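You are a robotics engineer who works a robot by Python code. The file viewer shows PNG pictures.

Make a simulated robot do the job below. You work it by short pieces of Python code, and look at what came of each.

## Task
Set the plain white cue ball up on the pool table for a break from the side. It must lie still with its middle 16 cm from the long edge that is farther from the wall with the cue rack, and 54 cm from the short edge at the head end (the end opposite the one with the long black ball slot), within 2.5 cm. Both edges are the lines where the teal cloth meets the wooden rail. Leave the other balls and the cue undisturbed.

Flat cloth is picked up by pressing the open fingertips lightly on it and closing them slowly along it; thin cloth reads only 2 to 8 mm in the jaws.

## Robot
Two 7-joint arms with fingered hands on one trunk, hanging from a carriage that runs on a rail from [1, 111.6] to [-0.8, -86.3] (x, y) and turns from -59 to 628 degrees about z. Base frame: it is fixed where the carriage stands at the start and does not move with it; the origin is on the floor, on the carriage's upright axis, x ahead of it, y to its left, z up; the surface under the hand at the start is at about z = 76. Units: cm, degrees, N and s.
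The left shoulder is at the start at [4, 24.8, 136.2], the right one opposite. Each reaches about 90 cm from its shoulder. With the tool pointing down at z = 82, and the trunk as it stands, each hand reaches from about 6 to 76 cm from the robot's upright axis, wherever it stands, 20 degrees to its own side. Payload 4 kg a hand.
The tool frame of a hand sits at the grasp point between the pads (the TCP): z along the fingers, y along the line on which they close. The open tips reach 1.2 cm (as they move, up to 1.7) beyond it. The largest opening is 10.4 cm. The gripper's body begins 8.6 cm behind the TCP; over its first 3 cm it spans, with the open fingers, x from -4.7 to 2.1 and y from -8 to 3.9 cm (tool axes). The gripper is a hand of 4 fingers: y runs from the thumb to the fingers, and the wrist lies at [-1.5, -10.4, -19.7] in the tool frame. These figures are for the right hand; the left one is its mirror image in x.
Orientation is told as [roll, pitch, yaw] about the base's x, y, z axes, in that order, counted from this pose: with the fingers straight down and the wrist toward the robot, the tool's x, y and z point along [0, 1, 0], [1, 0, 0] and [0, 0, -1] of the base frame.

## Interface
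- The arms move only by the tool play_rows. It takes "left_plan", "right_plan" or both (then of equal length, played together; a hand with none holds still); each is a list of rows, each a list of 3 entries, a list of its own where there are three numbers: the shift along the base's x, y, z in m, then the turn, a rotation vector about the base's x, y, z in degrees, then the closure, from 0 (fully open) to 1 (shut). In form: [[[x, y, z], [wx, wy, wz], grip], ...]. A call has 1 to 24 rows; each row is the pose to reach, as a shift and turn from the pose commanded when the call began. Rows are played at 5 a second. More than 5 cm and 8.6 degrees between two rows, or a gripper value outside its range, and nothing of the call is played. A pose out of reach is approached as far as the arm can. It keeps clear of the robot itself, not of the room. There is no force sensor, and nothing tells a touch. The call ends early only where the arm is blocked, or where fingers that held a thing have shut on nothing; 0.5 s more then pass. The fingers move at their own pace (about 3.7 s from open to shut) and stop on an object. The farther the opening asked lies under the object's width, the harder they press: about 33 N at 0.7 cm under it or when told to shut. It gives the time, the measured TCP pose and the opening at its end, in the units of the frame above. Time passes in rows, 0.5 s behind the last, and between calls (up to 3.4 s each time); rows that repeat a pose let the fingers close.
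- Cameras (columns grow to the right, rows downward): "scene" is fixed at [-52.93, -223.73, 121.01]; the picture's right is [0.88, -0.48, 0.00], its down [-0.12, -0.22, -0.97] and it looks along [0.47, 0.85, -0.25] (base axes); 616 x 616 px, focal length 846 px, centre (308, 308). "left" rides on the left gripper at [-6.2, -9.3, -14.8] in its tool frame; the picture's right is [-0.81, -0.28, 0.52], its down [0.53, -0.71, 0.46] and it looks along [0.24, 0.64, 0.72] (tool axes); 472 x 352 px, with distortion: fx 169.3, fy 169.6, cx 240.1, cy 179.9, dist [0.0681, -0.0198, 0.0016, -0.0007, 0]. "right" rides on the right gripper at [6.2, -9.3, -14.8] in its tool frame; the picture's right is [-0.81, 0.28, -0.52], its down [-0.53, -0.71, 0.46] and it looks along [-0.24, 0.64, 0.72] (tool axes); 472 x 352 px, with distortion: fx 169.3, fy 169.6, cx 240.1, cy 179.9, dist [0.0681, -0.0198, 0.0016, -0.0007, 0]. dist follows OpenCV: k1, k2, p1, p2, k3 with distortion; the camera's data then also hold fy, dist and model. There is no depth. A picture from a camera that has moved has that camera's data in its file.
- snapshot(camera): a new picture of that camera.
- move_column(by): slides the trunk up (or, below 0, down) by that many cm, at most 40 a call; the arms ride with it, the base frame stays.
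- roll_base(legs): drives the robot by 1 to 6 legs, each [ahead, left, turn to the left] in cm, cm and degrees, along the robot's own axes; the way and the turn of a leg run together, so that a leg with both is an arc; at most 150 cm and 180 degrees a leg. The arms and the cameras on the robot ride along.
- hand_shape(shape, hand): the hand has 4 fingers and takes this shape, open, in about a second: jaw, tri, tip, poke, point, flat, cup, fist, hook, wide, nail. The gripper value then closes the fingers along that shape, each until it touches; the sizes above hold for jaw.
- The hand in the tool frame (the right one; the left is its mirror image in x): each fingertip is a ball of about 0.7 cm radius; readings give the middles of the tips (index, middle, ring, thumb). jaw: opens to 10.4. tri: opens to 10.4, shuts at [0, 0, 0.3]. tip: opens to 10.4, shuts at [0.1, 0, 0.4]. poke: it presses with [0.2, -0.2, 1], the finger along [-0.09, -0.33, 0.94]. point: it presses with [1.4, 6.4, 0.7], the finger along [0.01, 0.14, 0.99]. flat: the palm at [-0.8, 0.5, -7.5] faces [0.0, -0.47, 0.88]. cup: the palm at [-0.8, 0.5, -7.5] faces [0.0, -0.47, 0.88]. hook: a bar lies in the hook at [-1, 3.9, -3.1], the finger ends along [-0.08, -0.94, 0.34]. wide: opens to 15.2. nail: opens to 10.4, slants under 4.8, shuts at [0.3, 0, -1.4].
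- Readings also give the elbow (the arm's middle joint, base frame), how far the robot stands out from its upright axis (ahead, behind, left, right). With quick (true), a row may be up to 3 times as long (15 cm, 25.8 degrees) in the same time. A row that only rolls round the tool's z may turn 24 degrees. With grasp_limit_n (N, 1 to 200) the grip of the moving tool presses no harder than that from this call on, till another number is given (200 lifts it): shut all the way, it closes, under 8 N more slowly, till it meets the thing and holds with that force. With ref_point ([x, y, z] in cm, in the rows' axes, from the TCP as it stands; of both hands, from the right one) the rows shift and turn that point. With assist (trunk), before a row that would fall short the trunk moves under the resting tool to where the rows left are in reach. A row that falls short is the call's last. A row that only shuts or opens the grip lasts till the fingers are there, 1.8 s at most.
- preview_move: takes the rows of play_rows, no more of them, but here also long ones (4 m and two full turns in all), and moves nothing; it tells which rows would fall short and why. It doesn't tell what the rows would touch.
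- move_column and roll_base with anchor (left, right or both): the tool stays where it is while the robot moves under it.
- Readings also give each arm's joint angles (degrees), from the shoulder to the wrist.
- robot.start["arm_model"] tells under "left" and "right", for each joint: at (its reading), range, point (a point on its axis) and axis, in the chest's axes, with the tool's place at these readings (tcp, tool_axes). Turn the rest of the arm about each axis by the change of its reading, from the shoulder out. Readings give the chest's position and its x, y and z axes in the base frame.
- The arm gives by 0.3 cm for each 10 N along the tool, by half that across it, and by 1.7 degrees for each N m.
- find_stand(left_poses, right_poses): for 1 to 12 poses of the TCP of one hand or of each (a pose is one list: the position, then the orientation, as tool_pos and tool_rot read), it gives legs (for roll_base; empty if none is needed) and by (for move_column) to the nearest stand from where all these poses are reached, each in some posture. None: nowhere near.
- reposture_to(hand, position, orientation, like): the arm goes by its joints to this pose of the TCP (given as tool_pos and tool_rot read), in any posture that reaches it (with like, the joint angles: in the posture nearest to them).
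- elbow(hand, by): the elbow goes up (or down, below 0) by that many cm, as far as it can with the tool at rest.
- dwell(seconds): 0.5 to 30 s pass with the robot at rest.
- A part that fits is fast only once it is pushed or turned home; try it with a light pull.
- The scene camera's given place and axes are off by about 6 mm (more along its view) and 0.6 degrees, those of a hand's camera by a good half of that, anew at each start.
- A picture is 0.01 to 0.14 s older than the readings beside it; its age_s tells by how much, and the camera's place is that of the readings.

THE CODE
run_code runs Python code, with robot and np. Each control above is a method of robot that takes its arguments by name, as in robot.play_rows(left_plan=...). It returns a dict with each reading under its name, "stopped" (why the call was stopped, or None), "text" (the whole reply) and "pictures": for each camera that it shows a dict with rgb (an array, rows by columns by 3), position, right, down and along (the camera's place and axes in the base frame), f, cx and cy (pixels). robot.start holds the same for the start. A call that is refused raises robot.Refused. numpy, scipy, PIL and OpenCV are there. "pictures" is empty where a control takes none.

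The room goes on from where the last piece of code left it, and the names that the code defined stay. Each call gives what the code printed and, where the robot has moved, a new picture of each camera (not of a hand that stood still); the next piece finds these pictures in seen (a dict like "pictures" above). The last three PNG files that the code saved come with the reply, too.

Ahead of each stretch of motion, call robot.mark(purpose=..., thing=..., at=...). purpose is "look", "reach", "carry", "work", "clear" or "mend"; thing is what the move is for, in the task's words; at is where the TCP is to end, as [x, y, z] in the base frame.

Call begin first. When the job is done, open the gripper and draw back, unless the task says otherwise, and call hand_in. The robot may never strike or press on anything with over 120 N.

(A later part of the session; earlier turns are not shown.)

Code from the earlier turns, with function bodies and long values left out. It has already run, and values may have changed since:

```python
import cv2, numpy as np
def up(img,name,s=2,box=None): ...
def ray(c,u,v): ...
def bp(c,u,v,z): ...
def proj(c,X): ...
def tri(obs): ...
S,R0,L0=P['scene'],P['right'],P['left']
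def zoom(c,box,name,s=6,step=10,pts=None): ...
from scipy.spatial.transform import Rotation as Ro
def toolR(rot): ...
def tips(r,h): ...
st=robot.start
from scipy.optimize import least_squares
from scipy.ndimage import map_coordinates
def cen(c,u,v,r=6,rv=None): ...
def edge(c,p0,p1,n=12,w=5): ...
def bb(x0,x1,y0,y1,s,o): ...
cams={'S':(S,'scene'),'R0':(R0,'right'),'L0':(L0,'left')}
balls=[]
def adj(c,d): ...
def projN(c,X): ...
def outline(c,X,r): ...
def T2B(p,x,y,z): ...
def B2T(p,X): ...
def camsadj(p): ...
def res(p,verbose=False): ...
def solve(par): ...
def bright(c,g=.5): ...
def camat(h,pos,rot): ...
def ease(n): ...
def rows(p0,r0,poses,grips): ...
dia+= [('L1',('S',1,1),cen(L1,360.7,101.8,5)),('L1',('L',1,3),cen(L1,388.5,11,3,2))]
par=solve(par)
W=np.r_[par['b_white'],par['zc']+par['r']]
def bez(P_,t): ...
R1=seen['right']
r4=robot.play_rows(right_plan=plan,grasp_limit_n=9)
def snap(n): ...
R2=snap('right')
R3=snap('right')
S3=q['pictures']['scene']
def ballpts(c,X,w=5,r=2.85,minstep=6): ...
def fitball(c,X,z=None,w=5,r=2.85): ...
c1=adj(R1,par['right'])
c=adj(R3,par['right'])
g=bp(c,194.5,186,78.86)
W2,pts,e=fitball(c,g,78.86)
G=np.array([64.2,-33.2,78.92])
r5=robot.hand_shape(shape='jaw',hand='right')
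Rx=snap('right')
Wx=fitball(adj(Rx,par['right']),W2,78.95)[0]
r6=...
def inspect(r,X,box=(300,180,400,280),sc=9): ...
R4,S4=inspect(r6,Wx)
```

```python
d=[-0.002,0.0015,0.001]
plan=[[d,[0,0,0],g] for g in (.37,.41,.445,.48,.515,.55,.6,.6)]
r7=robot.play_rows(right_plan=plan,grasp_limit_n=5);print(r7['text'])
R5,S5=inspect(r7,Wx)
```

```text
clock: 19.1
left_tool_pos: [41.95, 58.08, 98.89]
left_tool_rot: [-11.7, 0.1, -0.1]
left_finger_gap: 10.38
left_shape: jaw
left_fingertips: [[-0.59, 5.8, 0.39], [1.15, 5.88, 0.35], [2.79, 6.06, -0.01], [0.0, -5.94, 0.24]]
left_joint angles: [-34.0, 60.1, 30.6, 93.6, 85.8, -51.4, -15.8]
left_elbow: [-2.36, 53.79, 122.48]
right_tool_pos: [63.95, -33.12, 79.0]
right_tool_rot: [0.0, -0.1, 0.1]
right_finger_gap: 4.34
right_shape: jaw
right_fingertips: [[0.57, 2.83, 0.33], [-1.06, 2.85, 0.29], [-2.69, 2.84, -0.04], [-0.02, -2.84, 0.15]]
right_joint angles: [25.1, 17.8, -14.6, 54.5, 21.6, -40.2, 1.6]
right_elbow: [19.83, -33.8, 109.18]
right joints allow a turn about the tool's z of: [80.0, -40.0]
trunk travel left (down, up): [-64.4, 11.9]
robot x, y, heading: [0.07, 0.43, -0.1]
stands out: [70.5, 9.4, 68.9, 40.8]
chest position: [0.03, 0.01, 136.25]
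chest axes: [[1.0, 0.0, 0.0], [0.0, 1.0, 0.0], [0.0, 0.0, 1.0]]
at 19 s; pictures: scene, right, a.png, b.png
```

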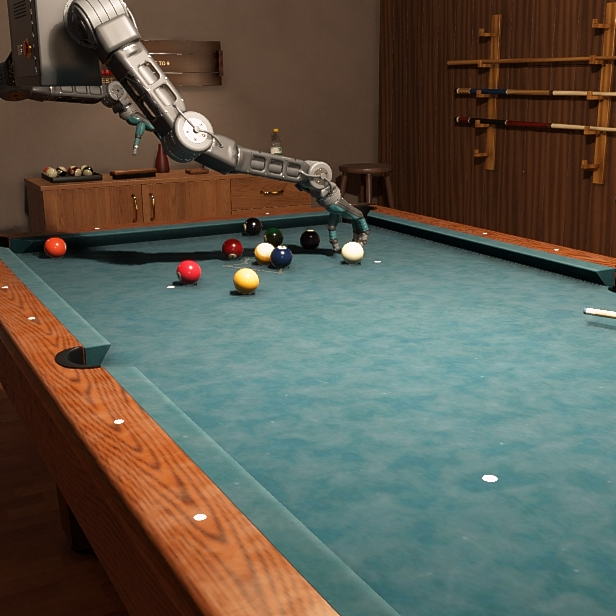

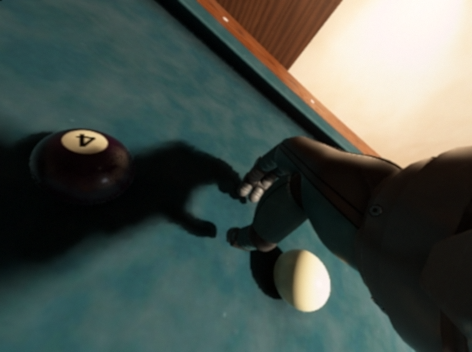

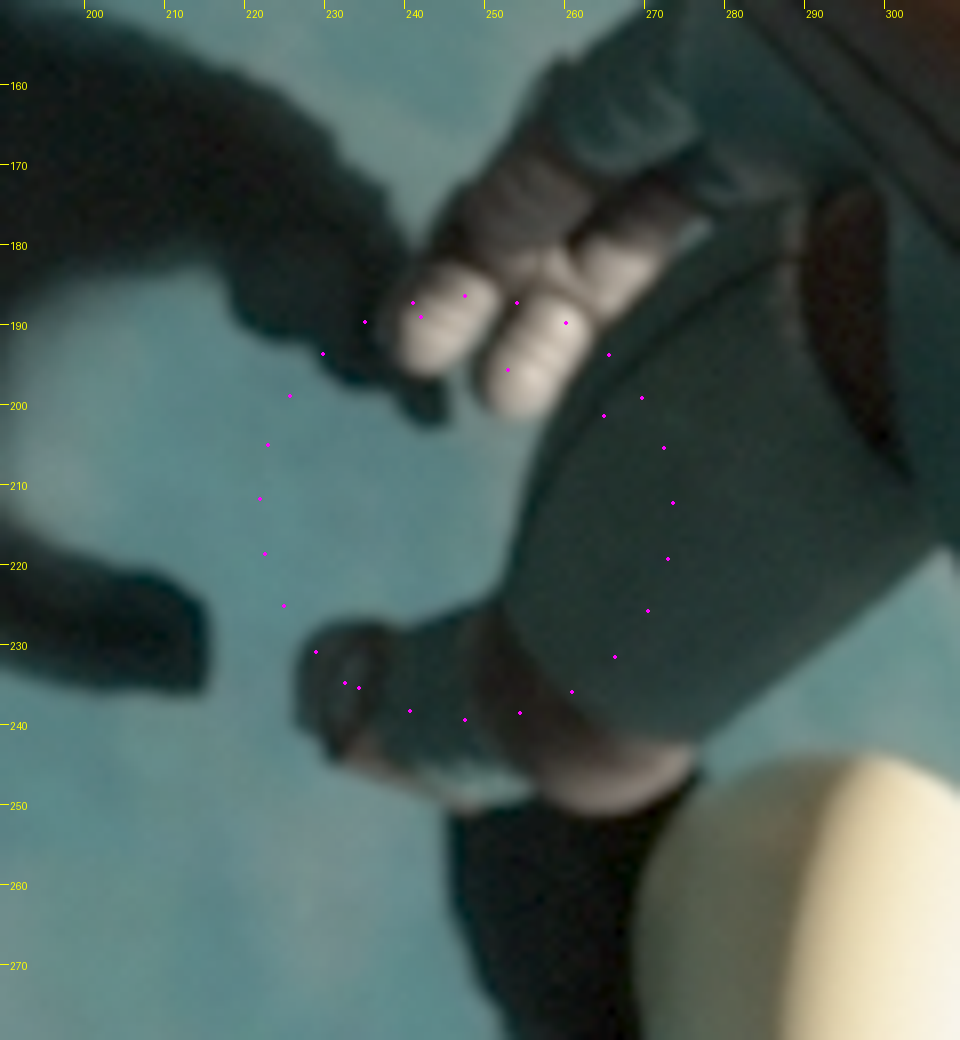

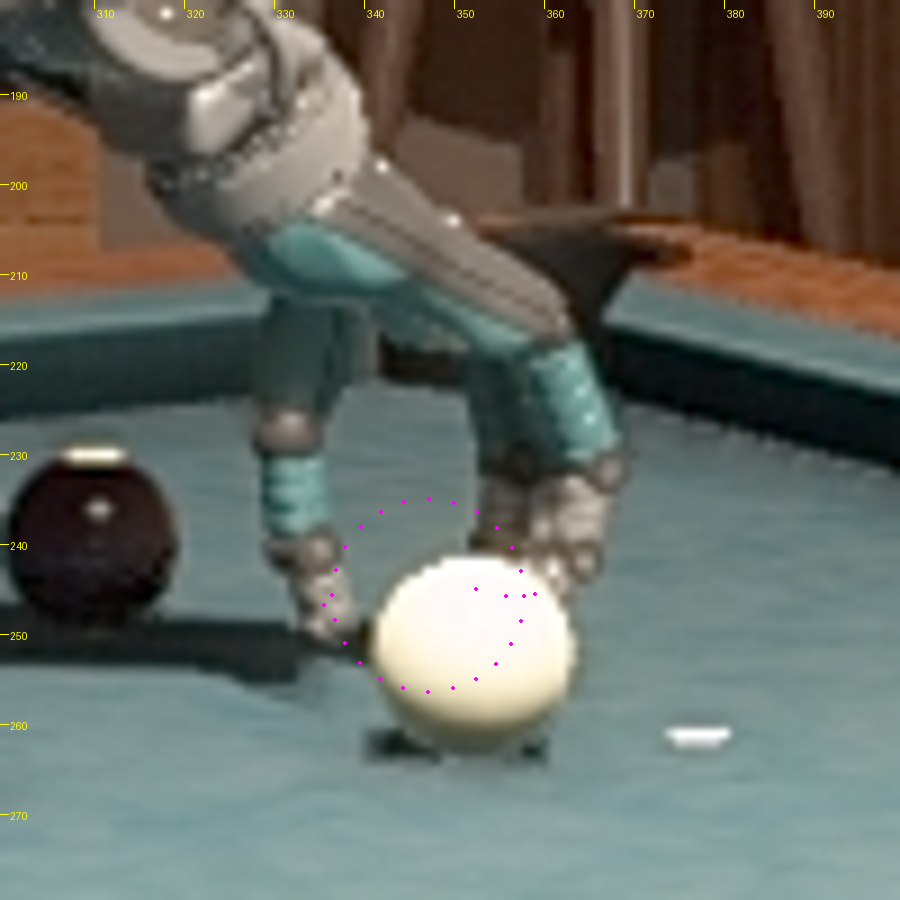

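```python
R6=snap('right');S6=snap('scene')
c=adj(R6,par['right'])
for Rr in (R5,seen['right']):
    cc=adj(Rr,par['right']);print(fitball(cc,bp(cc,300,277,78.9),78.95,w=9)[::2],Rr['age_s'])
zoom(bright(R6,.6),(0,0,472,352),'a.png',3,20)
s=adj(S6,par['scene'])
pts=np.concatenate([outline(s,np.r_[par[k],par['zc']+par['r']],2.85)[::4] for k in par if k.startswith('b_')])
zoom(S6,(160,190,400,310),'b.png',6,10,pts=pts)
```

```text
(array([ 61.01, -41.39,  78.95]), np.float64(0.2911137349088654)) 0.038
(array([ 60.71, -42.06,  78.95]), np.float64(0.236906454050494)) 0.028
at 20 s; pictures: a.png, b.png
```

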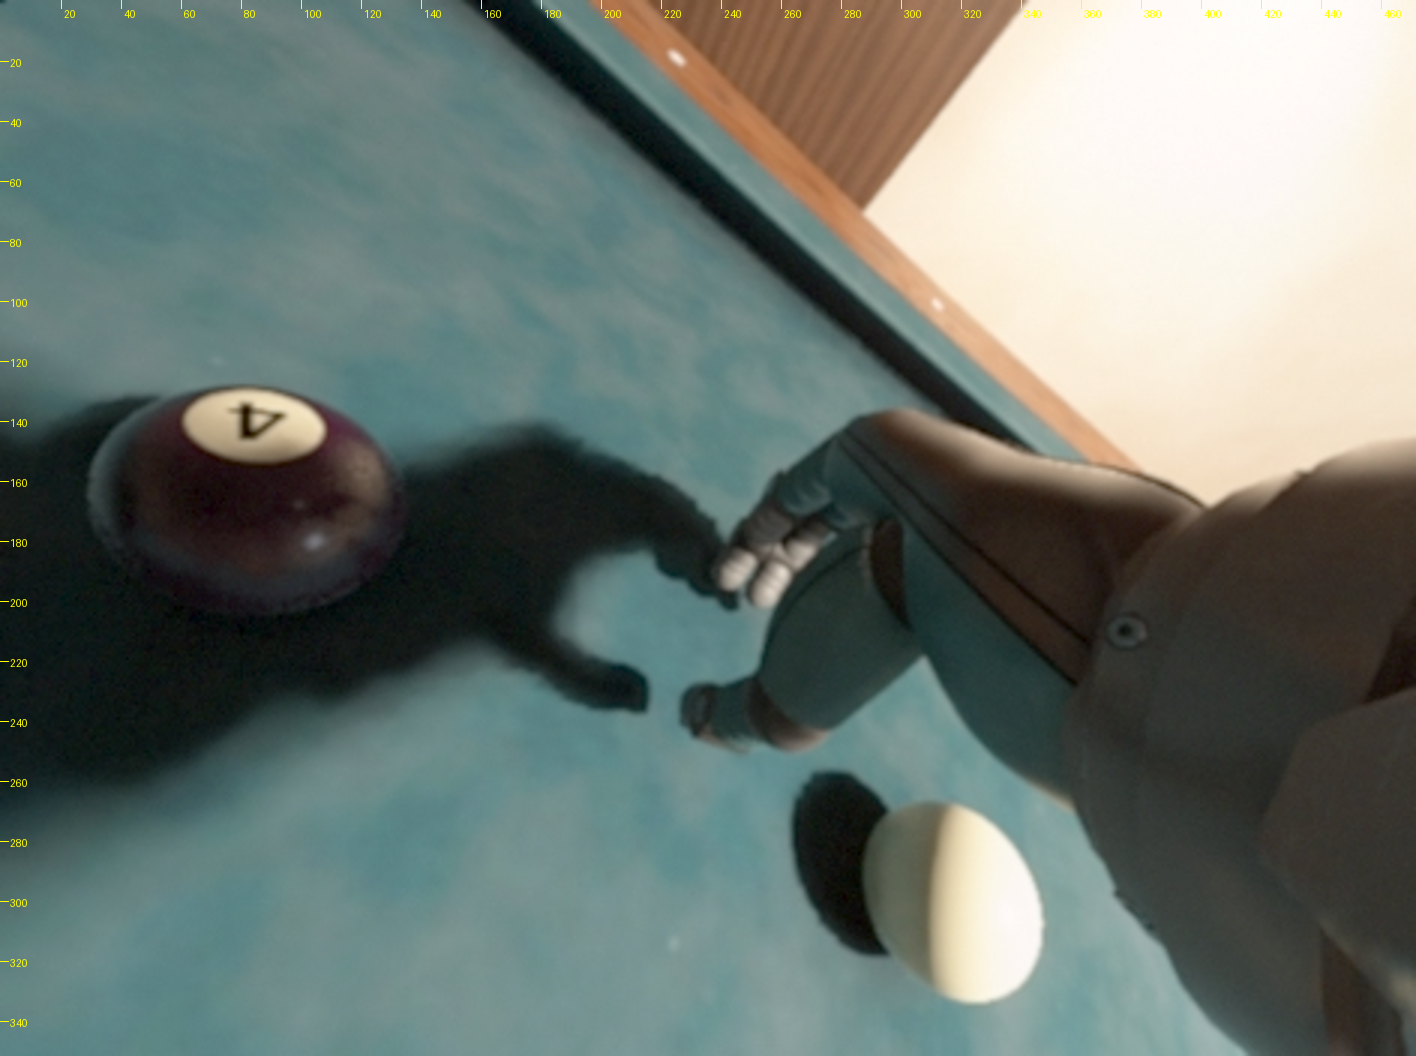

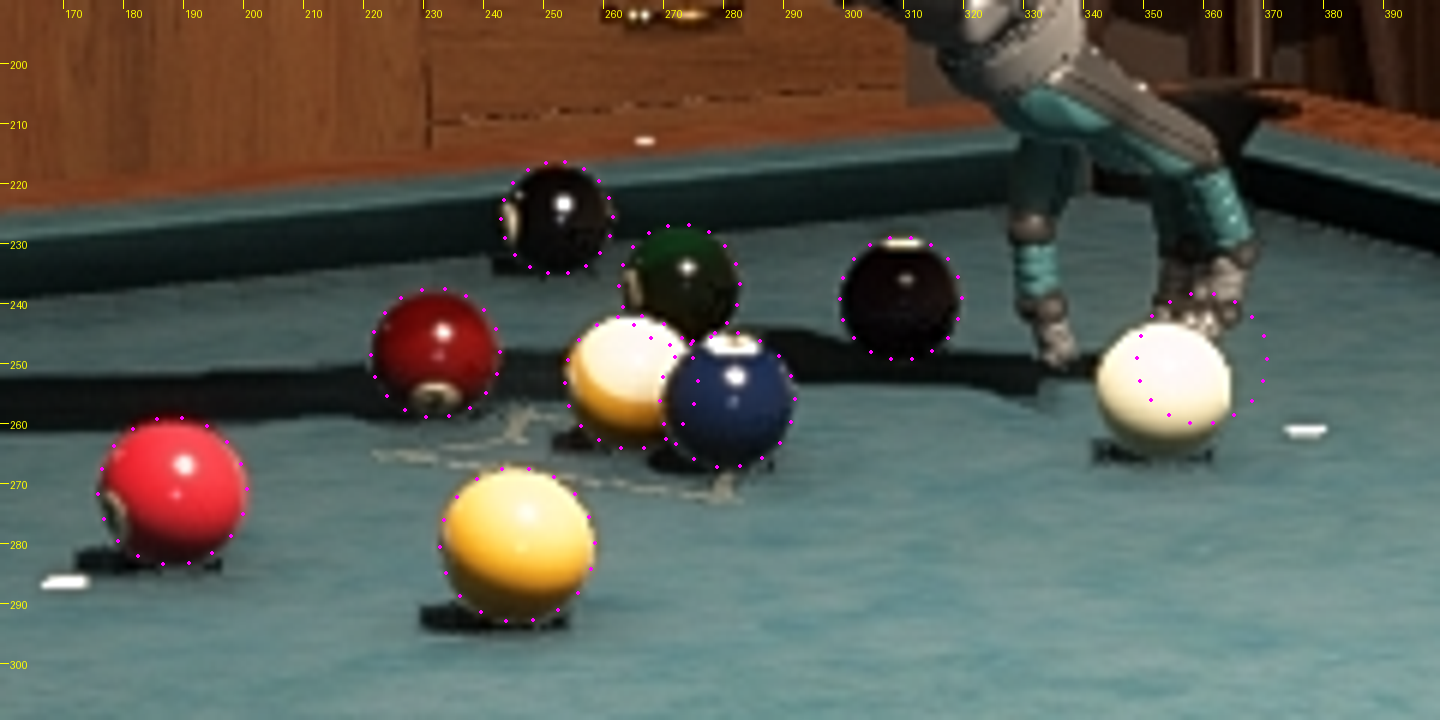

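```python
c=adj(R6,par['right']);Bn,_,e=fitball(c,bp(c,316,299,78.9),78.95,w=9);print(Bn,e,proj(adj(S6,par['scene']),Bn))
TG=T2B(par,-par['hw'][0]+16,-(par['hl'][0]-54),78.87);print('target',TG)
u=(TG-Bn)[:2];Ltot=np.linalg.norm(u);u/=Ltot;print(u,Ltot)
nrm=np.array([-u[1],u[0]])
Sc=adj(S,par['scene'])
for k in par:
    if k.startswith('b_') and k!='b_white': d=par[k]-Bn[:2];print(k,round(d@u,1),round(d@nrm,1))
for z in(77,80): d=bp(Sc,585,311,z)[:2];print('cue tip',d,(d-Bn[:2])@u,(d-Bn[:2])@nrm)
d=bp(Sc,489.5,478,76)[:2];print('spot',d,(d-Bn[:2])@u,(d-Bn[:2])@nrm)
def seat(th,rg,rho=3.55):
    th=np.array(th[:2]);rg=np.array(rg[:2]);m=(th+rg)/2;t=rg-th;h=np.linalg.norm(t)/2;n=np.array([-t[1],t[0]])/(2*h)
    return m+n*np.sqrt(rho**2-h*h),n
so,sn=seat([-.02,-2.25],[-2.69,2.25]);print('seat tool',so,sn,'base',so[::-1],sn[::-1])
p=np.array(r7['right_tool_pos'])
def tcp(s): return np.r_[Bn[:2]+s*u-so[::-1],79.05]
print(p,tcp(0),(tcp(0)-p)[:2]@u,(tcp(0)-p)[:2]@nrm)
print(robot.preview_move(right_plan=rows(p,[0,0,0],[(tcp(s),(0,0,0)) for s in range(0,50,3)],[.7]*17))['text'])
for ss in([30,60,90,132],[35,60,90,132],[30,55,82],[82,110,132],[0,40,85]):
    print(ss,robot.find_stand(right_poses=[list(tcp(s))+[0,0,0] for s in ss])['text'])
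```

```text
[ 59.67 -44.26  78.95] 0.26179006607734534 [353.07 253.88]
target [  -6.   -159.02   78.87]
[-0.5  -0.87] 132.22074703262567
b_purple -21.5 -11.3
b_green -25.2 -21.8
b_maroon -8.6 -31.7
b_black -44.7 -29.1
b_nine -1.8 -22.6
b_blue 2.1 -18.3
b_yellow 28.8 -24.9
b_red 19.5 -39.1
b_orange -11.4 -79.7
cue tip [  73.8  -108.56] 48.80228230021615 44.19706759670711
cue tip [  65.23 -116.36] 59.81610166155492 40.636398403959426
spot [   9.99 -154.22] 120.11940912071142 11.493976105776333
seat tool [-3.42 -1.22] [-0.86 -0.51] base [-1.22 -3.42] [-0.51 -0.86]
[ 63.95 -33.12  79.  ] [ 60.9  -40.84  79.05] 8.21546572968055 1.1820809594845145
right hand would fall short: row 14, 15, 16, 17 (row 14: the arm is stretched; short by 2.0 cm and 0.0 degrees; the last pose is in reach with the trunk moved by -15.0 cm; with assist the robot looks for a place from which the rows are in reach)
right fingertips at the last pose, as now bent (base frame): [[39.9, -81.8, 78.7], [39.9, -83.5, 78.7], [40.0, -85.1, 79.1], [34.3, -82.4, 78.8]]
[30, 60, 90, 132] legs: [[-0.71, -75.9, 0.0], [0.0, 0.0, -15.0]]
by: -20.0
[35, 60, 90, 132] legs: [[-0.8, -86.03, 0.0]]
by: -10.0
[30, 55, 82] legs: [[-0.36, -38.41, 0.0]]
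by: -20.0
[82, 110, 132] legs: [[-0.8, -86.03, 0.0]]
by: -10.0
[0, 40, 85] legs: [[-0.36, -38.41, 0.0]]
by: -30.0
at 20 s; pictures: scene
```

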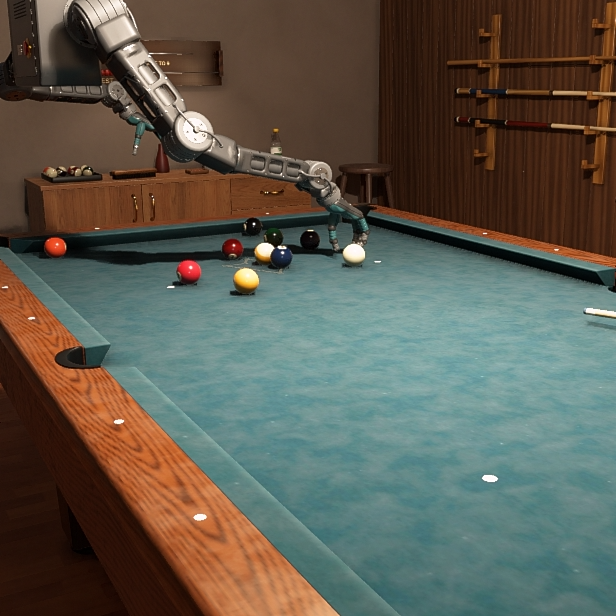

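```python
steps=[.5,1.1,1.5,1.6,1.6,1.6,1.8,2.1,2.4,2.6,2.6,2.5,2.3,2.1,1.9,1.7,1.5,1.3,1.1,.9,.7,.5,.3,.1]
s0=(p-tcp(0))[:2]@u;lat=(p-tcp(0))[:2]@nrm
ss=s0+np.cumsum(steps)
sm=lambda t:(lambda q:q*q*(3-2*q))(np.clip(t,0,1))
poses=[(tcp(s)+np.r_[nrm,0]*lat*(1-sm((s-s0)/6)),(0,0,0)) for s in ss]
robot.mark(purpose='work',thing='white cue ball',at=poses[-1][0].tolist())
r8=robot.play_rows(right_plan=rows(p,[0,0,0],poses,[.71]*24));print(r8['text'])
Ra=snap('right');Sa=snap('scene')
Bexp=np.r_[Bn[:2]+ss[-1]*u,78.9];print(Bexp)
zoom(bright(Ra,.6),(190,150,370,330),'a.png',6,10,pts=outline(adj(Ra,par['right']),Bexp,2.85)[::3])
```

```text
clock: 25.1
left_tool_pos: [41.95, 58.09, 98.89]
left_tool_rot: [-11.7, 0.1, -0.1]
left_finger_gap: 10.38
left_shape: jaw
left_fingertips: [[-0.59, 5.8, 0.39], [1.15, 5.88, 0.35], [2.79, 6.06, -0.01], [0.0, -5.94, 0.24]]
left_joint angles: [-34.0, 60.0, 30.6, 93.6, 85.9, -51.4, -15.8]
left_elbow: [-2.36, 53.79, 122.48]
right_tool_pos: [46.9, -65.13, 79.1]
right_tool_rot: [0.0, -0.1, 0.1]
right_finger_gap: 3.17
right_shape: jaw
right_fingertips: [[0.6, 2.21, 0.38], [-1.11, 2.22, 0.39], [-2.71, 2.26, 0.06], [0.08, -2.32, 0.28]]
right_joint angles: [10.0, 42.9, 3.7, 44.6, 75.5, -41.0, -52.2]
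right_elbow: [11.04, -47.05, 113.66]
right joints allow a turn about the tool's z of: [10.0, -20.0]
trunk travel left (down, up): [-64.4, 11.9]
robot x, y, heading: [0.07, 0.43, -0.1]
stands out: [53.0, 9.4, 68.9, 72.5]
chest position: [0.03, 0.01, 136.25]
chest axes: [[1.0, 0.0, 0.0], [0.0, 1.0, 0.0], [0.0, 0.0, 1.0]]
[ 45.72 -68.63  78.9 ]
at 25 s; pictures: scene, right, a.png
```

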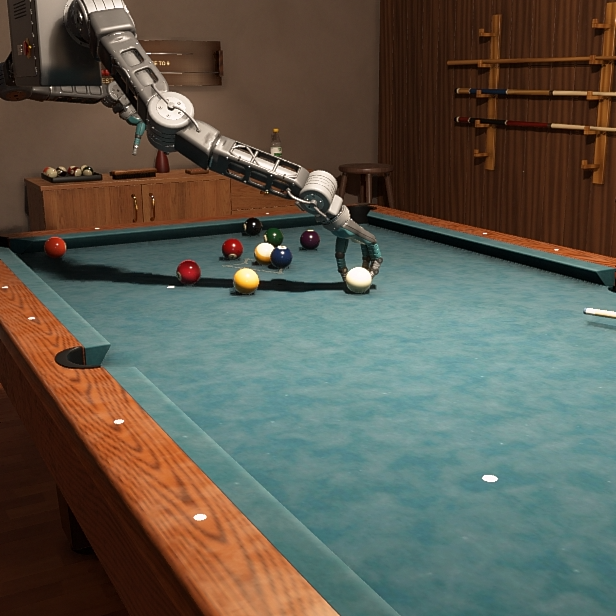

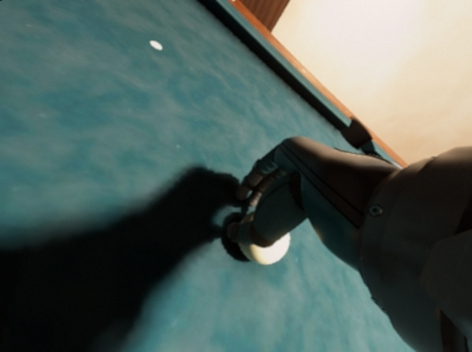

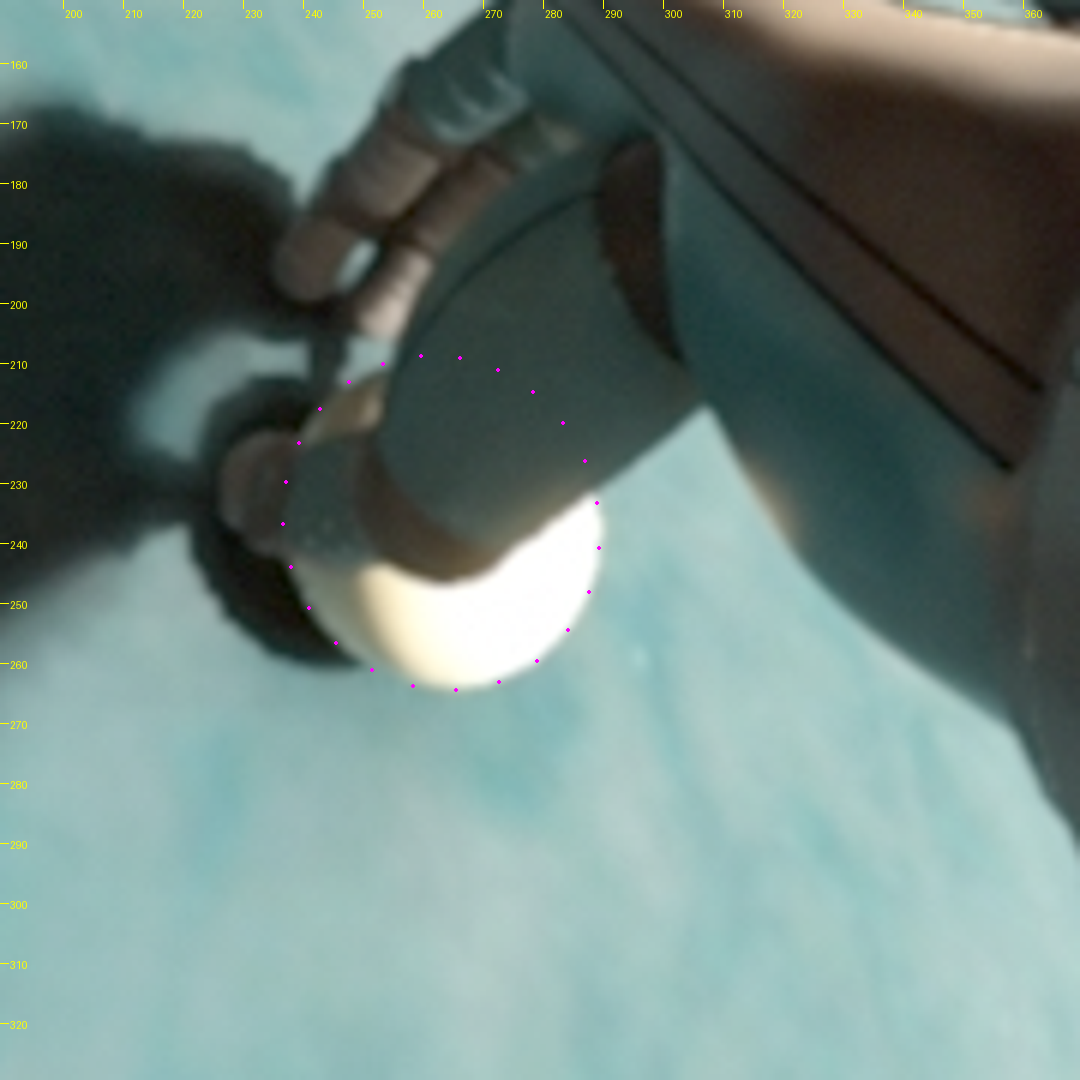

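```python
robot.mark(purpose='work',thing='white cue ball',at=r8['right_tool_pos'])
r9=robot.roll_base(legs=[[-0.45,-56,0]],anchor='right');print(r9['text'])
Rb=snap('right');Sb=snap('scene')
c=adj(Rb,par['right'])
zoom(bright(Rb,.6),(190,150,370,330),'a.png',6,10,pts=outline(c,Bexp,2.85)[::3])
zoom(Sb,(310,230,410,320),'b.png',9,10,pts=list(outline(adj(Sb,par['scene']),Bexp,2.85)[::3])+[proj(Sc,t) for t in tips(r9,'right')])
```

```text
clock: 39.5
left_tool_pos: [41.32, 1.58, 98.91]
left_tool_rot: [-11.6, 0.1, 0.2]
left_finger_gap: 10.38
left_shape: jaw
left_fingertips: [[-0.59, 5.8, 0.39], [1.15, 5.88, 0.35], [2.79, 6.06, -0.01], [0.0, -5.94, 0.24]]
left_joint angles: [-34.0, 60.1, 30.5, 93.6, 85.8, -51.4, -15.8]
left_elbow: [-2.65, -2.7, 122.35]
right_tool_pos: [46.98, -65.55, 79.08]
right_tool_rot: [0.0, 0.0, 0.3]
right_finger_gap: 3.17
right_shape: jaw
right_fingertips: [[0.6, 2.21, 0.38], [-1.11, 2.22, 0.39], [-2.71, 2.26, 0.06], [0.08, -2.32, 0.28]]
right_joint angles: [-5.2, -3.8, -18.1, 90.6, -18.9, -52.1, 23.1]
right_elbow: [3.43, -78.48, 103.92]
trunk travel left (down, up): [-64.4, 11.9]
robot x, y, heading: [-0.53, -56.65, 0.1]
stands out: [53.5, 9.4, 68.9, 30.8]
chest position: [-0.62, -56.43, 136.19]
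chest axes: [[1.0, 0.0028, -0.0001], [-0.0028, 1.0, -0.0001], [0.0001, 0.0001, 1.0]]
at 40 s; pictures: scene, right, left, a.png, b.png
```

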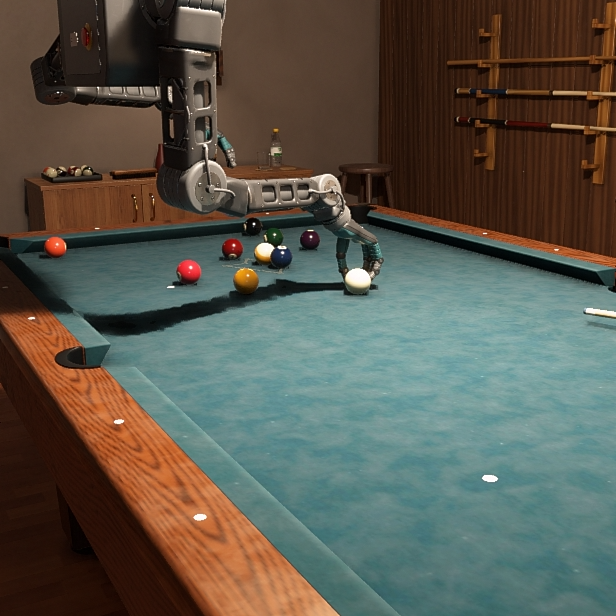

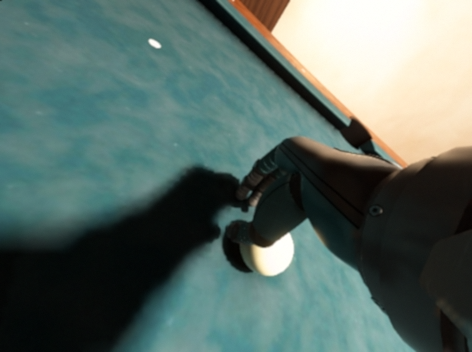

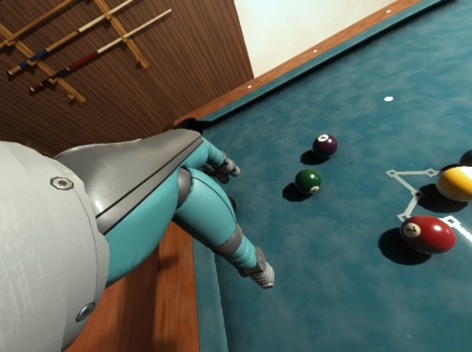

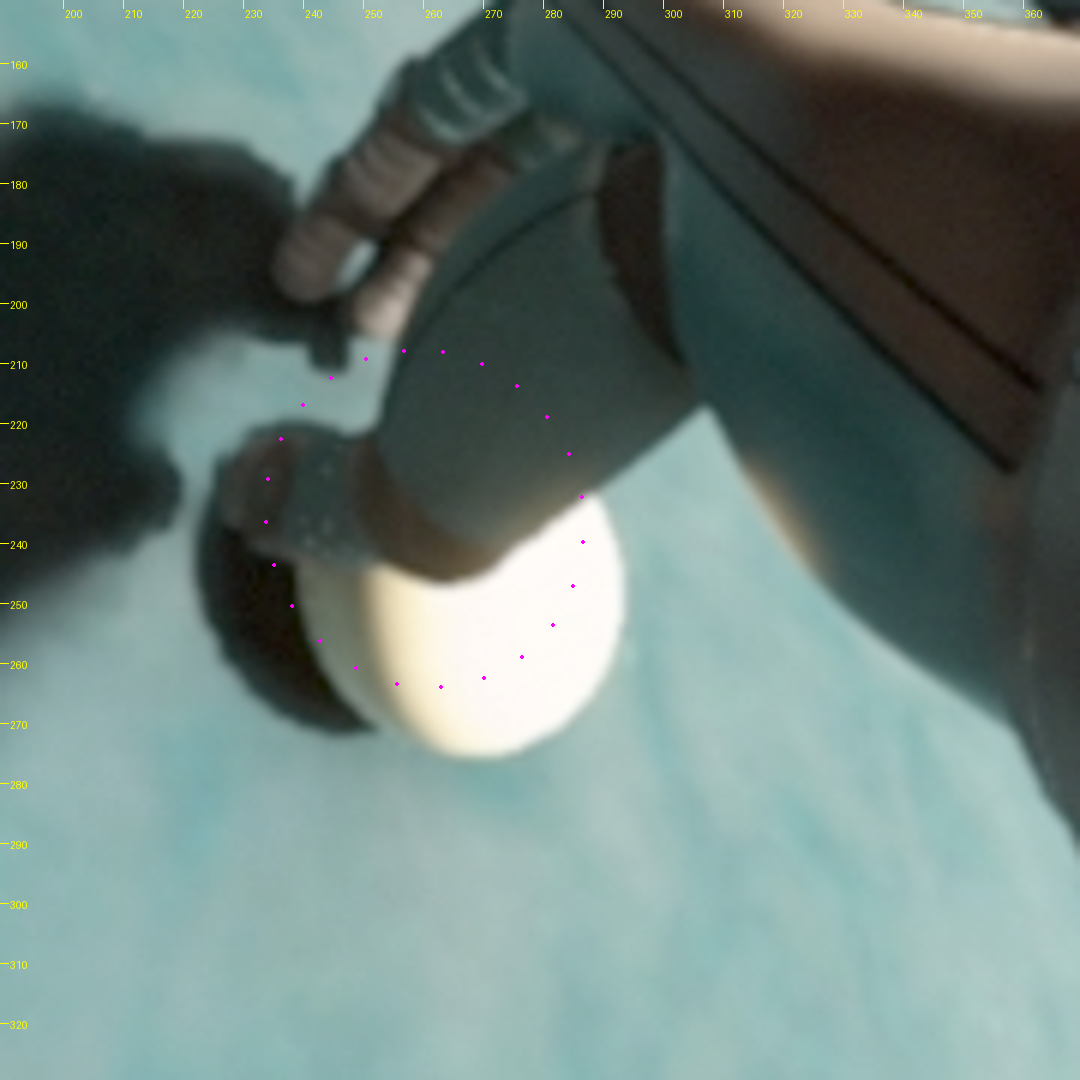

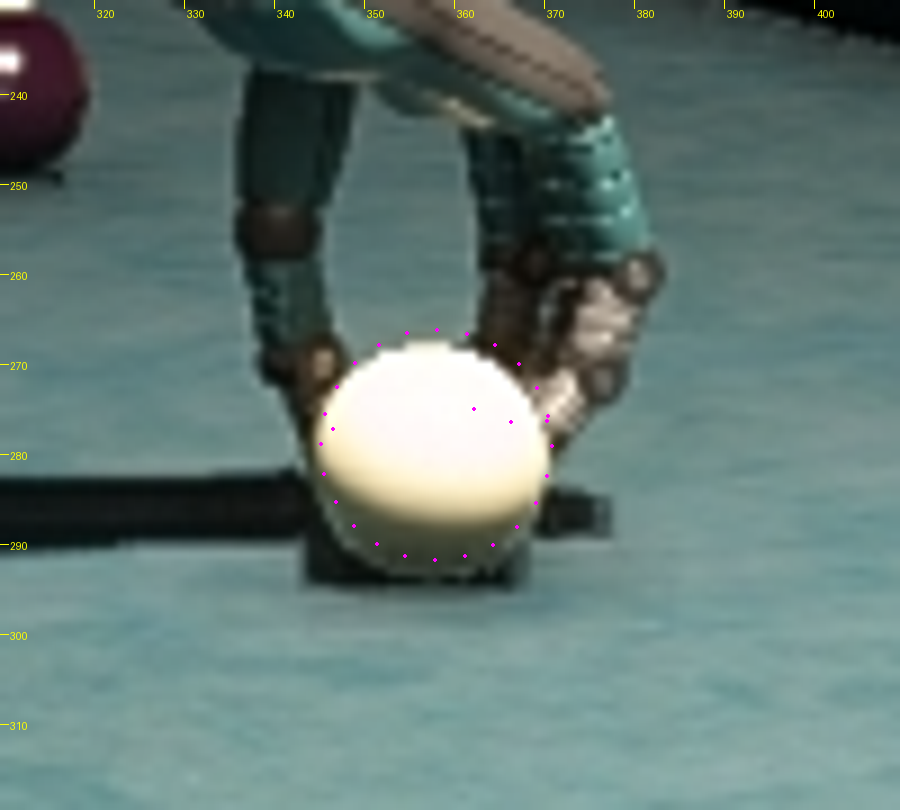

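```python
c=adj(seen['right'],par['right']);B1,_,e=fitball(c,bp(c,266,246,78.95),78.95,w=5);print(B1,e,fitball(adj(seen['scene'],par['scene']),B1,78.87,w=3)[::2])
p=np.array(r9['right_tool_pos']);rot=r9['right_tool_rot']
def pushplan(p,rot,B,T,steps):
    u=(T-B)[:2];L=np.linalg.norm(u);u=u/L;n=np.array([-u[1],u[0]])
    t0=np.r_[B[:2]-so[::-1],79.05];s0=(p-t0)[:2]@u;lat=(p-t0)[:2]@n
    ss=s0+np.cumsum(steps);print('s0',s0,'lat',lat,'L',L,'u',u)
    poses=[(t0+np.r_[u*s+n*lat*(1-sm((s-s0)/max(2.5,-s0*.7))),0],np.array(rot)*(1-sm((s-s0)/20))) for s in ss]
    return rows(p,rot,poses,[.71]*len(ss)),poses[-1][0],np.r_[B[:2]+u*ss[-1],78.9]
steps=np.r_[[.6,1.4,2.3,3.2,3.9,4.2,4.3,4.3],np.linspace(4.15,.12,16)];print(steps.sum())
rr,pend,Bexp=pushplan(p,rot,B1,TG,steps)
t=robot.preview_move(right_plan=rr)['text'];print(t,pend,Bexp)
if t.startswith('every') and np.linalg.norm(B1[:2]-[44.8,-69.8])<1.5:
    robot.mark(purpose='work',thing='white cue ball',at=pend.tolist())
    r10=robot.play_rows(right_plan=rr);print(r10['text'])
```

```text
[ 45.02 -69.57  78.95] 0.13102840648623043 (array([ 44.69, -69.99,  78.87]), np.float64(0.26831082676112195))
58.36
s0 -0.881096780947253 lat 0.34015194309032826 L 102.97893149676595 u [-0.5  -0.87]
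every row is in reach
right fingertips at the last pose, as now bent (base frame): [[20.0, -115.4, 78.6], [20.0, -117.1, 78.6], [20.1, -118.7, 79.0], [15.5, -116.0, 78.7]] [  17.77 -116.08   79.05] [  16.55 -119.49   78.9 ]
clock: 45.1
left_tool_pos: [41.34, 1.59, 98.9]
left_tool_rot: [-11.6, 0.1, 0.2]
left_finger_gap: 10.38
left_shape: jaw
left_fingertips: [[-0.59, 5.8, 0.39], [1.15, 5.88, 0.35], [2.79, 6.06, -0.01], [0.0, -5.94, 0.24]]
left_joint angles: [-34.0, 60.1, 30.6, 93.6, 85.9, -51.4, -15.7]
left_elbow: [-2.65, -2.7, 122.35]
right_tool_pos: [17.83, -116.11, 79.04]
right_tool_rot: [0.0, -0.1, -0.3]
right_finger_gap: 3.17
right_shape: jaw
right_fingertips: [[0.6, 2.21, 0.38], [-1.11, 2.22, 0.39], [-2.71, 2.26, 0.06], [0.1, -2.27, 0.24]]
right_joint angles: [-58.4, 38.7, 27.9, 90.0, 99.8, -24.6, -59.7]
right_elbow: [-15.81, -102.96, 120.91]
right joints allow a turn about the tool's z of: [0.0, -160.0]
trunk travel left (down, up): [-64.4, 11.9]
robot x, y, heading: [-0.54, -56.66, 0.1]
stands out: [49.6, 23.2, 68.9, 66.7]
chest position: [-0.56, -56.52, 136.14]
chest axes: [[1.0, 0.0028, 0.0], [-0.0028, 1.0, 0.0], [0.0, 0.0, 1.0]]
at 45 s; pictures: scene, right
```

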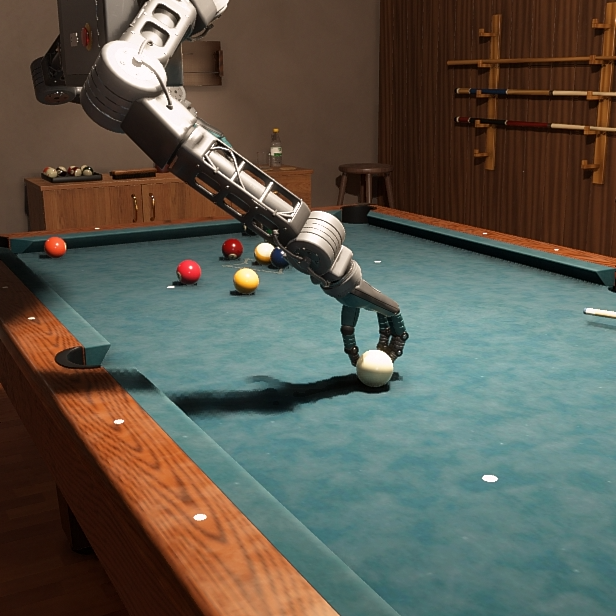

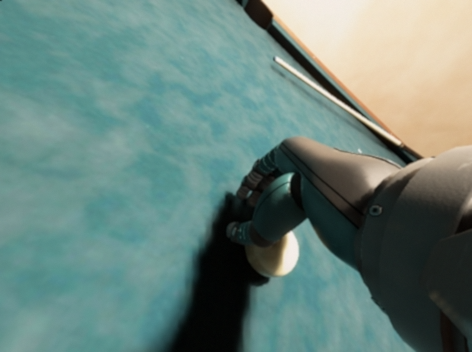

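```python
Rb=snap('right');Sb=snap('scene')
c=adj(Rb,par['right']);B2,_,e=fitball(c,bp(c,271,248,78.95),78.95,w=5);print(B2,e,fitball(adj(Sb,par['scene']),B2,78.87,w=4)[::2])
am=st['arm_model']['right']
def fk(q):
    Rm=np.eye(3);t=np.zeros(3)
    for a,p_,q0,qi in zip(am['axis'],am['point'],am['at'],q):
        a=np.array(a)/np.linalg.norm(a);Ri=Ro.from_rotvec(a*np.radians(qi-q0)).as_matrix();ti=np.array(p_)-Ri@p_
        t=Rm@ti+t;Rm=Rm@Ri
    return Rm@am['tcp']+t,Rm@np.array(am['tool_axes']).T
lo,hi=np.array(am['range']).T
def ik(pos,yaw,base,head,q0):
    H=Ro.from_euler('z',head,degrees=True).as_matrix();pc=H.T@(np.array(pos)-np.r_[base,136.2]);Rc=H.T@toolR([0,0,yaw])
    def f(q):
        p_,R_=fk(q);return np.r_[p_-pc,Ro.from_matrix(R_@Rc.T).as_rotvec(degrees=True)*.5,.003*(q-q0)]
    s=least_squares(f,np.clip(q0,lo+4,hi-4),bounds=(lo+3,hi-3));return s.x,np.linalg.norm(s.fun[:6])
p=np.array(r10['right_tool_pos']);pe=np.r_[TG[:2]-so[::-1],79.05]
for head in(0,-15,-30):
    q=np.array(r10['right_joint angles'])
    for a in(0,.33,.66,1):
        q,e=ik(p+a*(pe-p),0,(-.8,-85.8),head,q);print(head,a,np.round(q),round(e,2))
```

```text
[  15.77 -120.47   78.95] 0.19003438805351697 (array([  15.52, -121.05,   78.87]), np.float64(0.1883421196280331))
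0 0 [-54. -14.  19. 122.  34. -36. -43.] 0.0
0 0.33 [-59.  -2.  34. 113.  68. -37. -61.] 0.0
0 0.66 [-55.   6.  50.  93.  90. -50. -81.] 0.0
0 1 [ -48.   24.   60.   57.  102.  -64. -101.] 0.0
-15 0 [-44.  -6.  10. 119.  25. -43. -39.] 0.0
-15 0.33 [-47.   8.  25. 113.  55. -44. -52.] 0.0
-15 0.66 [-45.  17.  40.  96.  78. -53. -72.] 0.0
-15 1 [-35.  31.  49.  64.  90. -64. -91.] 0.0
-30 0 [-33.  -1.  -2. 114.  21. -50. -38.] 0.0
-30 0.33 [-33.  13.  13. 109.  46. -52. -50.] 0.0
-30 0.66 [-28.  23.  26.  93.  67. -58. -66.] 0.0
-30 1 [-14.  36.  32.  63.  78. -67. -86.] 0.0
at 45 s; pictures: none, as the robot has not moved
```

```python
robot.mark(purpose='work',thing='white cue ball',at=r10['right_tool_pos'])
r11=robot.roll_base(legs=[[-0.3,-28.8,0],[0,0,-20]],anchor='right');print(r11['text'])
```

```text
clock: 54.4
left_tool_pos: [58.46, -45.52, 98.84]
left_tool_rot: [-11.6, 0.1, -19.9]
left_finger_gap: 10.38
left_shape: jaw
left_fingertips: [[-0.59, 5.8, 0.39], [1.15, 5.88, 0.35], [2.79, 6.06, -0.01], [0.0, -5.94, 0.24]]
left_joint angles: [-34.0, 60.1, 30.6, 93.6, 85.8, -51.4, -15.7]
left_elbow: [15.69, -33.99, 122.42]
right_tool_pos: [17.77, -116.23, 79.08]
right_tool_rot: [-0.1, -0.1, -0.4]
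right_finger_gap: 3.17
right_shape: jaw
right_fingertips: [[0.6, 2.21, 0.38], [-1.11, 2.22, 0.39], [-2.71, 2.26, 0.06], [0.1, -2.27, 0.24]]
right_joint angles: [-41.3, 6.5, 0.4, 117.9, 20.4, -41.6, -25.0]
right_elbow: [-24.64, -107.54, 109.84]
trunk travel left (down, up): [-64.4, 11.9]
robot x, y, heading: [-0.73, -85.26, -20.0]
stands out: [49.6, 21.7, 68.9, 33.9]
chest position: [-0.73, -85.64, 136.15]
chest axes: [[0.94, -0.3411, 0.0001], [0.3411, 0.94, 0.0], [-0.0001, 0.0, 1.0]]
at 54 s; pictures: scene, left
```

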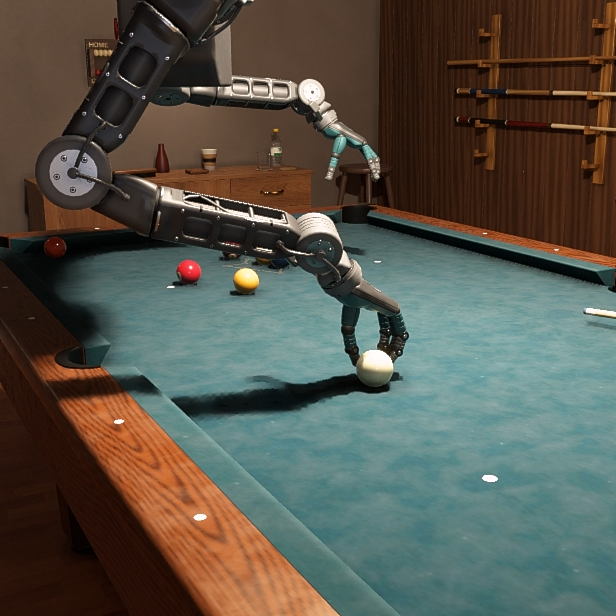

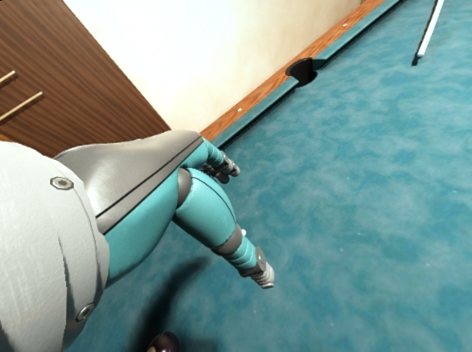

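```python
Rc_=snap('right');Sc_=snap('scene');L2=seen['left']
def bbox_from(c,X,w=4,z=None):
    Xf,pts,e=fitball(c,X,z,w=w);o=outline(c,Xf,2.85);print(Xf,e);return np.array([o[:,0].min(),o[:,0].max(),o[:,1].min(),o[:,1].max()])
cams.update(R1=(R1,'right'),R3=(R3,'right'),R6=(R6,'right'),Rc=(Rc_,'right'),L2=(L2,'left'))
for k in('R1','R3','R6','Rc','L2'): par['e_'+k]=np.zeros(6)
aR=lambda c:adj(c,par['right']);aS=lambda c:adj(c,par['scene'])
balls+=[('R1','white',bbox_from(aR(R1),W)),('R3','w2',bbox_from(aR(R3),W2)),('R6','w3',bbox_from(aR(R6),Bn)),('S','w3',bbox_from(aS(S6),Bn,3,78.87)),
        ('Rc','w5',bbox_from(aR(Rc_),B2)),('S','w5',bbox_from(aS(Sc_),B2,4,78.87))]
par['b_w2']=W2[:2].copy();par['b_w3']=Bn[:2].copy();par['b_w5']=B2[:2].copy()
dia+=[('R1',('L',1,3),cen(R1,188.5,36.5,3)),('R1',('L',1,2),cen(R1,274.5,110.5,3)),('R6',('L',1,3),cen(R6,225,19,4)),('R6',('L',1,2),cen(R6,312,101,3))]
cl=adj(L2,par['left'])
for j in(1,-1):
    q=proj(cl,T2B(par,par['a'][0],j*par['s'][0],par['zr'][0]));m=cen(L2,*q,2);print(q,m);dia.append(('L2',('L',1,j),m))
par=solve(par)
TG=T2B(par,-par['hw'][0]+16,-(par['hl'][0]-54),par['zc'][0]+2.86);print('target',TG,proj(aS(S),TG))
zb=par['zc'][0]+2.86
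print(fitball(aR(Rc_),B2,zb)[::2],fitball(aS(Sc_),B2,zb,w=4)[::2])
zoom(Sc_,(330,320,430,410),'b.png',9,10,pts=list(outline(aS(Sc_),np.r_[par['b_w5'],zb],2.85)[::3])+[proj(aS(Sc_),t) for t in tips(r11,'right')])
```

```text
[ 64.69 -39.39  79.04] 0.13890458590295987
[ 64.17 -33.98  79.01] 0.01793030043309907
[ 59.73 -44.49  78.76] 0.07965129072032502
[ 59.42 -44.8   78.87] 0.14113860799013508
[  15.79 -120.77   78.9 ] 0.04528429718953189
[  15.52 -121.04   78.87] 0.18793192184463897
[239.16 109.47] [239.26 109.23]
[345.04  24.2 ] [344.43  24.53]
scene [ 0.17 -0.43 -0.09 -0.58  0.04  0.38] +- [0.3  0.17 0.47 0.03 0.08 0.04]
right [-0.07  0.25 -0.43 -0.07 -0.04  0.09] +- [0.17 0.19 0.19 0.13 0.13 0.11]
left [ 0.07  0.14  0.7   0.   -0.05  0.01] +- [0.2  0.16 0.23 0.1  0.16 0.12]
T [ 39.14 -97.52  -0.56] +- [0.19 0.23 0.08]
zc [76.04] +- [0.17]
zr [80.05] +- [0.16]
s [27.88] +- [0.06]
a [64.43] +- [0.15]
b [120.11] +- [0.22]
hw [60.43] +- [0.14]
hl [115.85] +- [0.22]
r [2.84] +- [0.01]
b_white [ 64.69 -39.53] +- [0.2 0.2]
b_purple [ 60.52 -20.03] +- [0.2  0.21]
b_green [ 53.26 -11.59] +- [0.2  0.21]
b_maroon [ 36.39 -21.13] +- [0.18 0.2 ]
b_black [56.58  8.95] +- [0.23 0.26]
b_nine [ 40.92 -31.48] +- [0.18 0.2 ]
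b_blue [ 42.71 -36.97] +- [0.19 0.22]
b_yellow [ 23.7  -56.94] +- [0.18 0.23]
b_red [ 16.07 -41.7 ] +- [0.24 0.45]
b_orange [-3.8   5.15] +- [0.24 0.62]
n_A [ 48.49 -27.22] +- [0.19 0.2 ]
n_B [ 31.41 -27.12] +- [0.18 0.2 ]
n_C [ 34.22 -32.06] +- [0.18 0.2 ]
n_F [ 37.1  -27.16] +- [0.18 0.2 ]
e_L0 [ 0.02 -0.02  0.08 -0.02 -0.05 -0.02] +- [0.1  0.1  0.12 0.08 0.09 0.08]
e_L1 [ 0.02  0.02 -0.01  0.01  0.03  0.02] +- [0.11 0.1  0.11 0.08 0.09 0.09]
e_R0 [-0.01 -0.01 -0.03 -0.03  0.    0.04] +- [0.09 0.09 0.1  0.08 0.08 0.09]
e_R1 [ 0.02  0.01  0.01  0.02  0.01 -0.01] +- [0.09 0.09 0.1  0.09 0.09 0.09]
e_R3 [-0.04  0.04  0.06 -0.01 -0.01 -0.  ] +- [0.12 0.12 0.11 0.1  0.1  0.1 ]
e_R6 [ 0.01 -0.03 -0.07  0.02 -0.01 -0.02] +- [0.09 0.1  0.1  0.08 0.09 0.09]
e_Rc [ 0.    0.04  0.   -0.01  0.    0.  ] +- [0.1  0.11 0.11 0.1  0.1  0.1 ]
e_L2 [-0.02  0.03 -0.02  0.01  0.01  0.  ] +- [0.11 0.11 0.11 0.08 0.09 0.09]
b_w2 [ 64.11 -34.04] +- [0.23 0.23]
b_w3 [ 59.64 -44.42] +- [0.2  0.23]
b_w5 [  15.68 -120.84] +- [0.2  0.23]
cost 37.141618709478024 364
target [  -5.89 -158.93   78.9 ] [402.37 505.6 ]
(array([  15.73, -120.81,   78.9 ]), np.float64(0.10345094854874612)) (array([  15.61, -120.94,   78.9 ]), np.float64(0.1942463294400702))
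at 54 s; pictures: b.png
```

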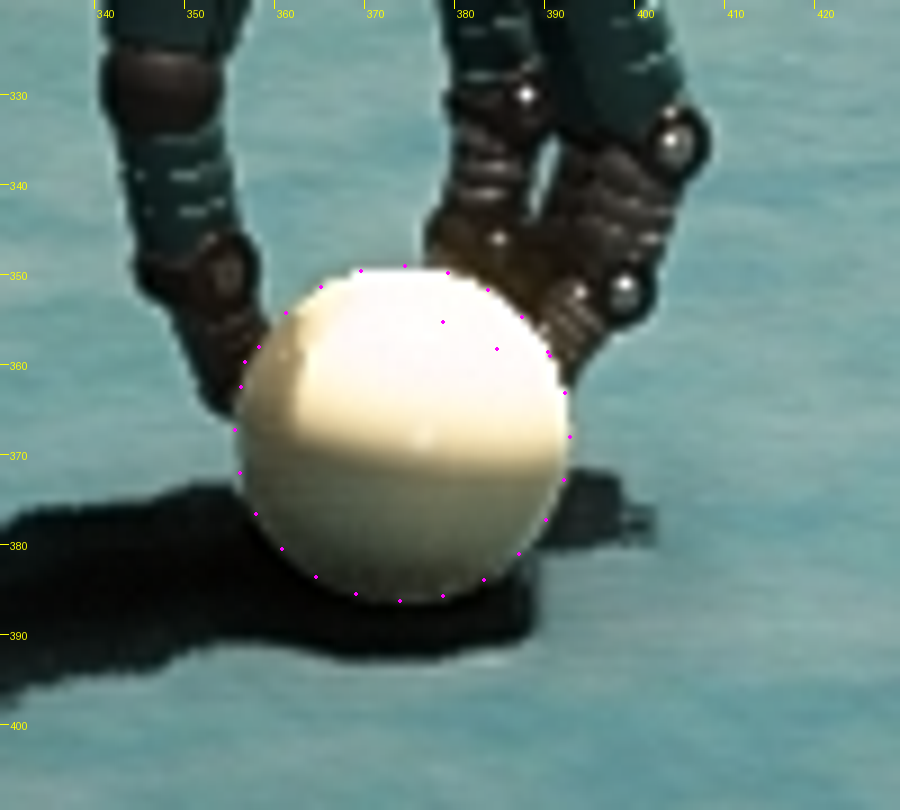

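```python
B2=np.r_[par['b_w5'],zb];p=np.array(r11['right_tool_pos']);rot=r11['right_tool_rot']
u=(TG-B2)[:2];L=np.linalg.norm(u);u/=L;s0=(p[:2]-(B2[:2]-so[::-1]))@u
steps=np.r_[[.6,1.3,2.1,2.9,3.3,3.4,3.4],np.linspace(3.25,.1,17)];steps*=(L-s0)/steps.sum()
rr,pend,Bexp=pushplan(p,rot,B2,TG,steps)
t=robot.preview_move(right_plan=rr)['text'];print(t,pend,Bexp)
if t.startswith('every'):
    robot.mark(purpose='work',thing='white cue ball',at=pend.tolist())
    r12=robot.play_rows(right_plan=rr);print(r12['text'])
```

```text
s0 -1.4604296849241996 lat 0.1648266185839075 L 43.77845245427745 u [-0.49 -0.87]
every row is in reach
right fingertips at the last pose, as now bent (base frame): [[-2.5, -154.8, 78.6], [-2.5, -156.5, 78.6], [-2.3, -158.1, 79.0], [-7.0, -155.3, 78.7]] [  -4.67 -155.51   79.05] [  -5.89 -158.93   78.9 ]
clock: 59.5
left_tool_pos: [58.44, -45.49, 98.84]
left_tool_rot: [-11.6, 0.1, -19.9]
left_finger_gap: 10.38
left_shape: jaw
left_fingertips: [[-0.59, 5.8, 0.39], [1.15, 5.88, 0.35], [2.79, 6.06, -0.01], [0.0, -5.94, 0.24]]
left_joint angles: [-34.0, 60.1, 30.6, 93.6, 85.9, -51.4, -15.7]
left_elbow: [15.69, -33.99, 122.42]
right_tool_pos: [-4.49, -155.4, 78.95]
right_tool_rot: [-0.1, -0.1, 0.3]
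right_finger_gap: 3.17
right_shape: jaw
right_fingertips: [[0.6, 2.21, 0.38], [-1.11, 2.22, 0.39], [-2.71, 2.26, 0.06], [0.1, -2.27, 0.24]]
right_joint angles: [-39.9, 44.9, 28.9, 64.4, 109.8, -51.6, -91.5]
right_elbow: [-24.86, -128.81, 117.56]
right joints allow a turn about the tool's z of: [30.0, -100.0]
trunk travel left (down, up): [-64.4, 11.9]
robot x, y, heading: [-0.73, -85.25, -20.0]
stands out: [49.6, 15.0, 68.9, 77.2]
chest position: [-0.73, -85.64, 136.15]
chest axes: [[0.9402, -0.3407, 0.0001], [0.3407, 0.9402, 0.0], [-0.0001, 0.0, 1.0]]
at 59 s; pictures: scene, right
```

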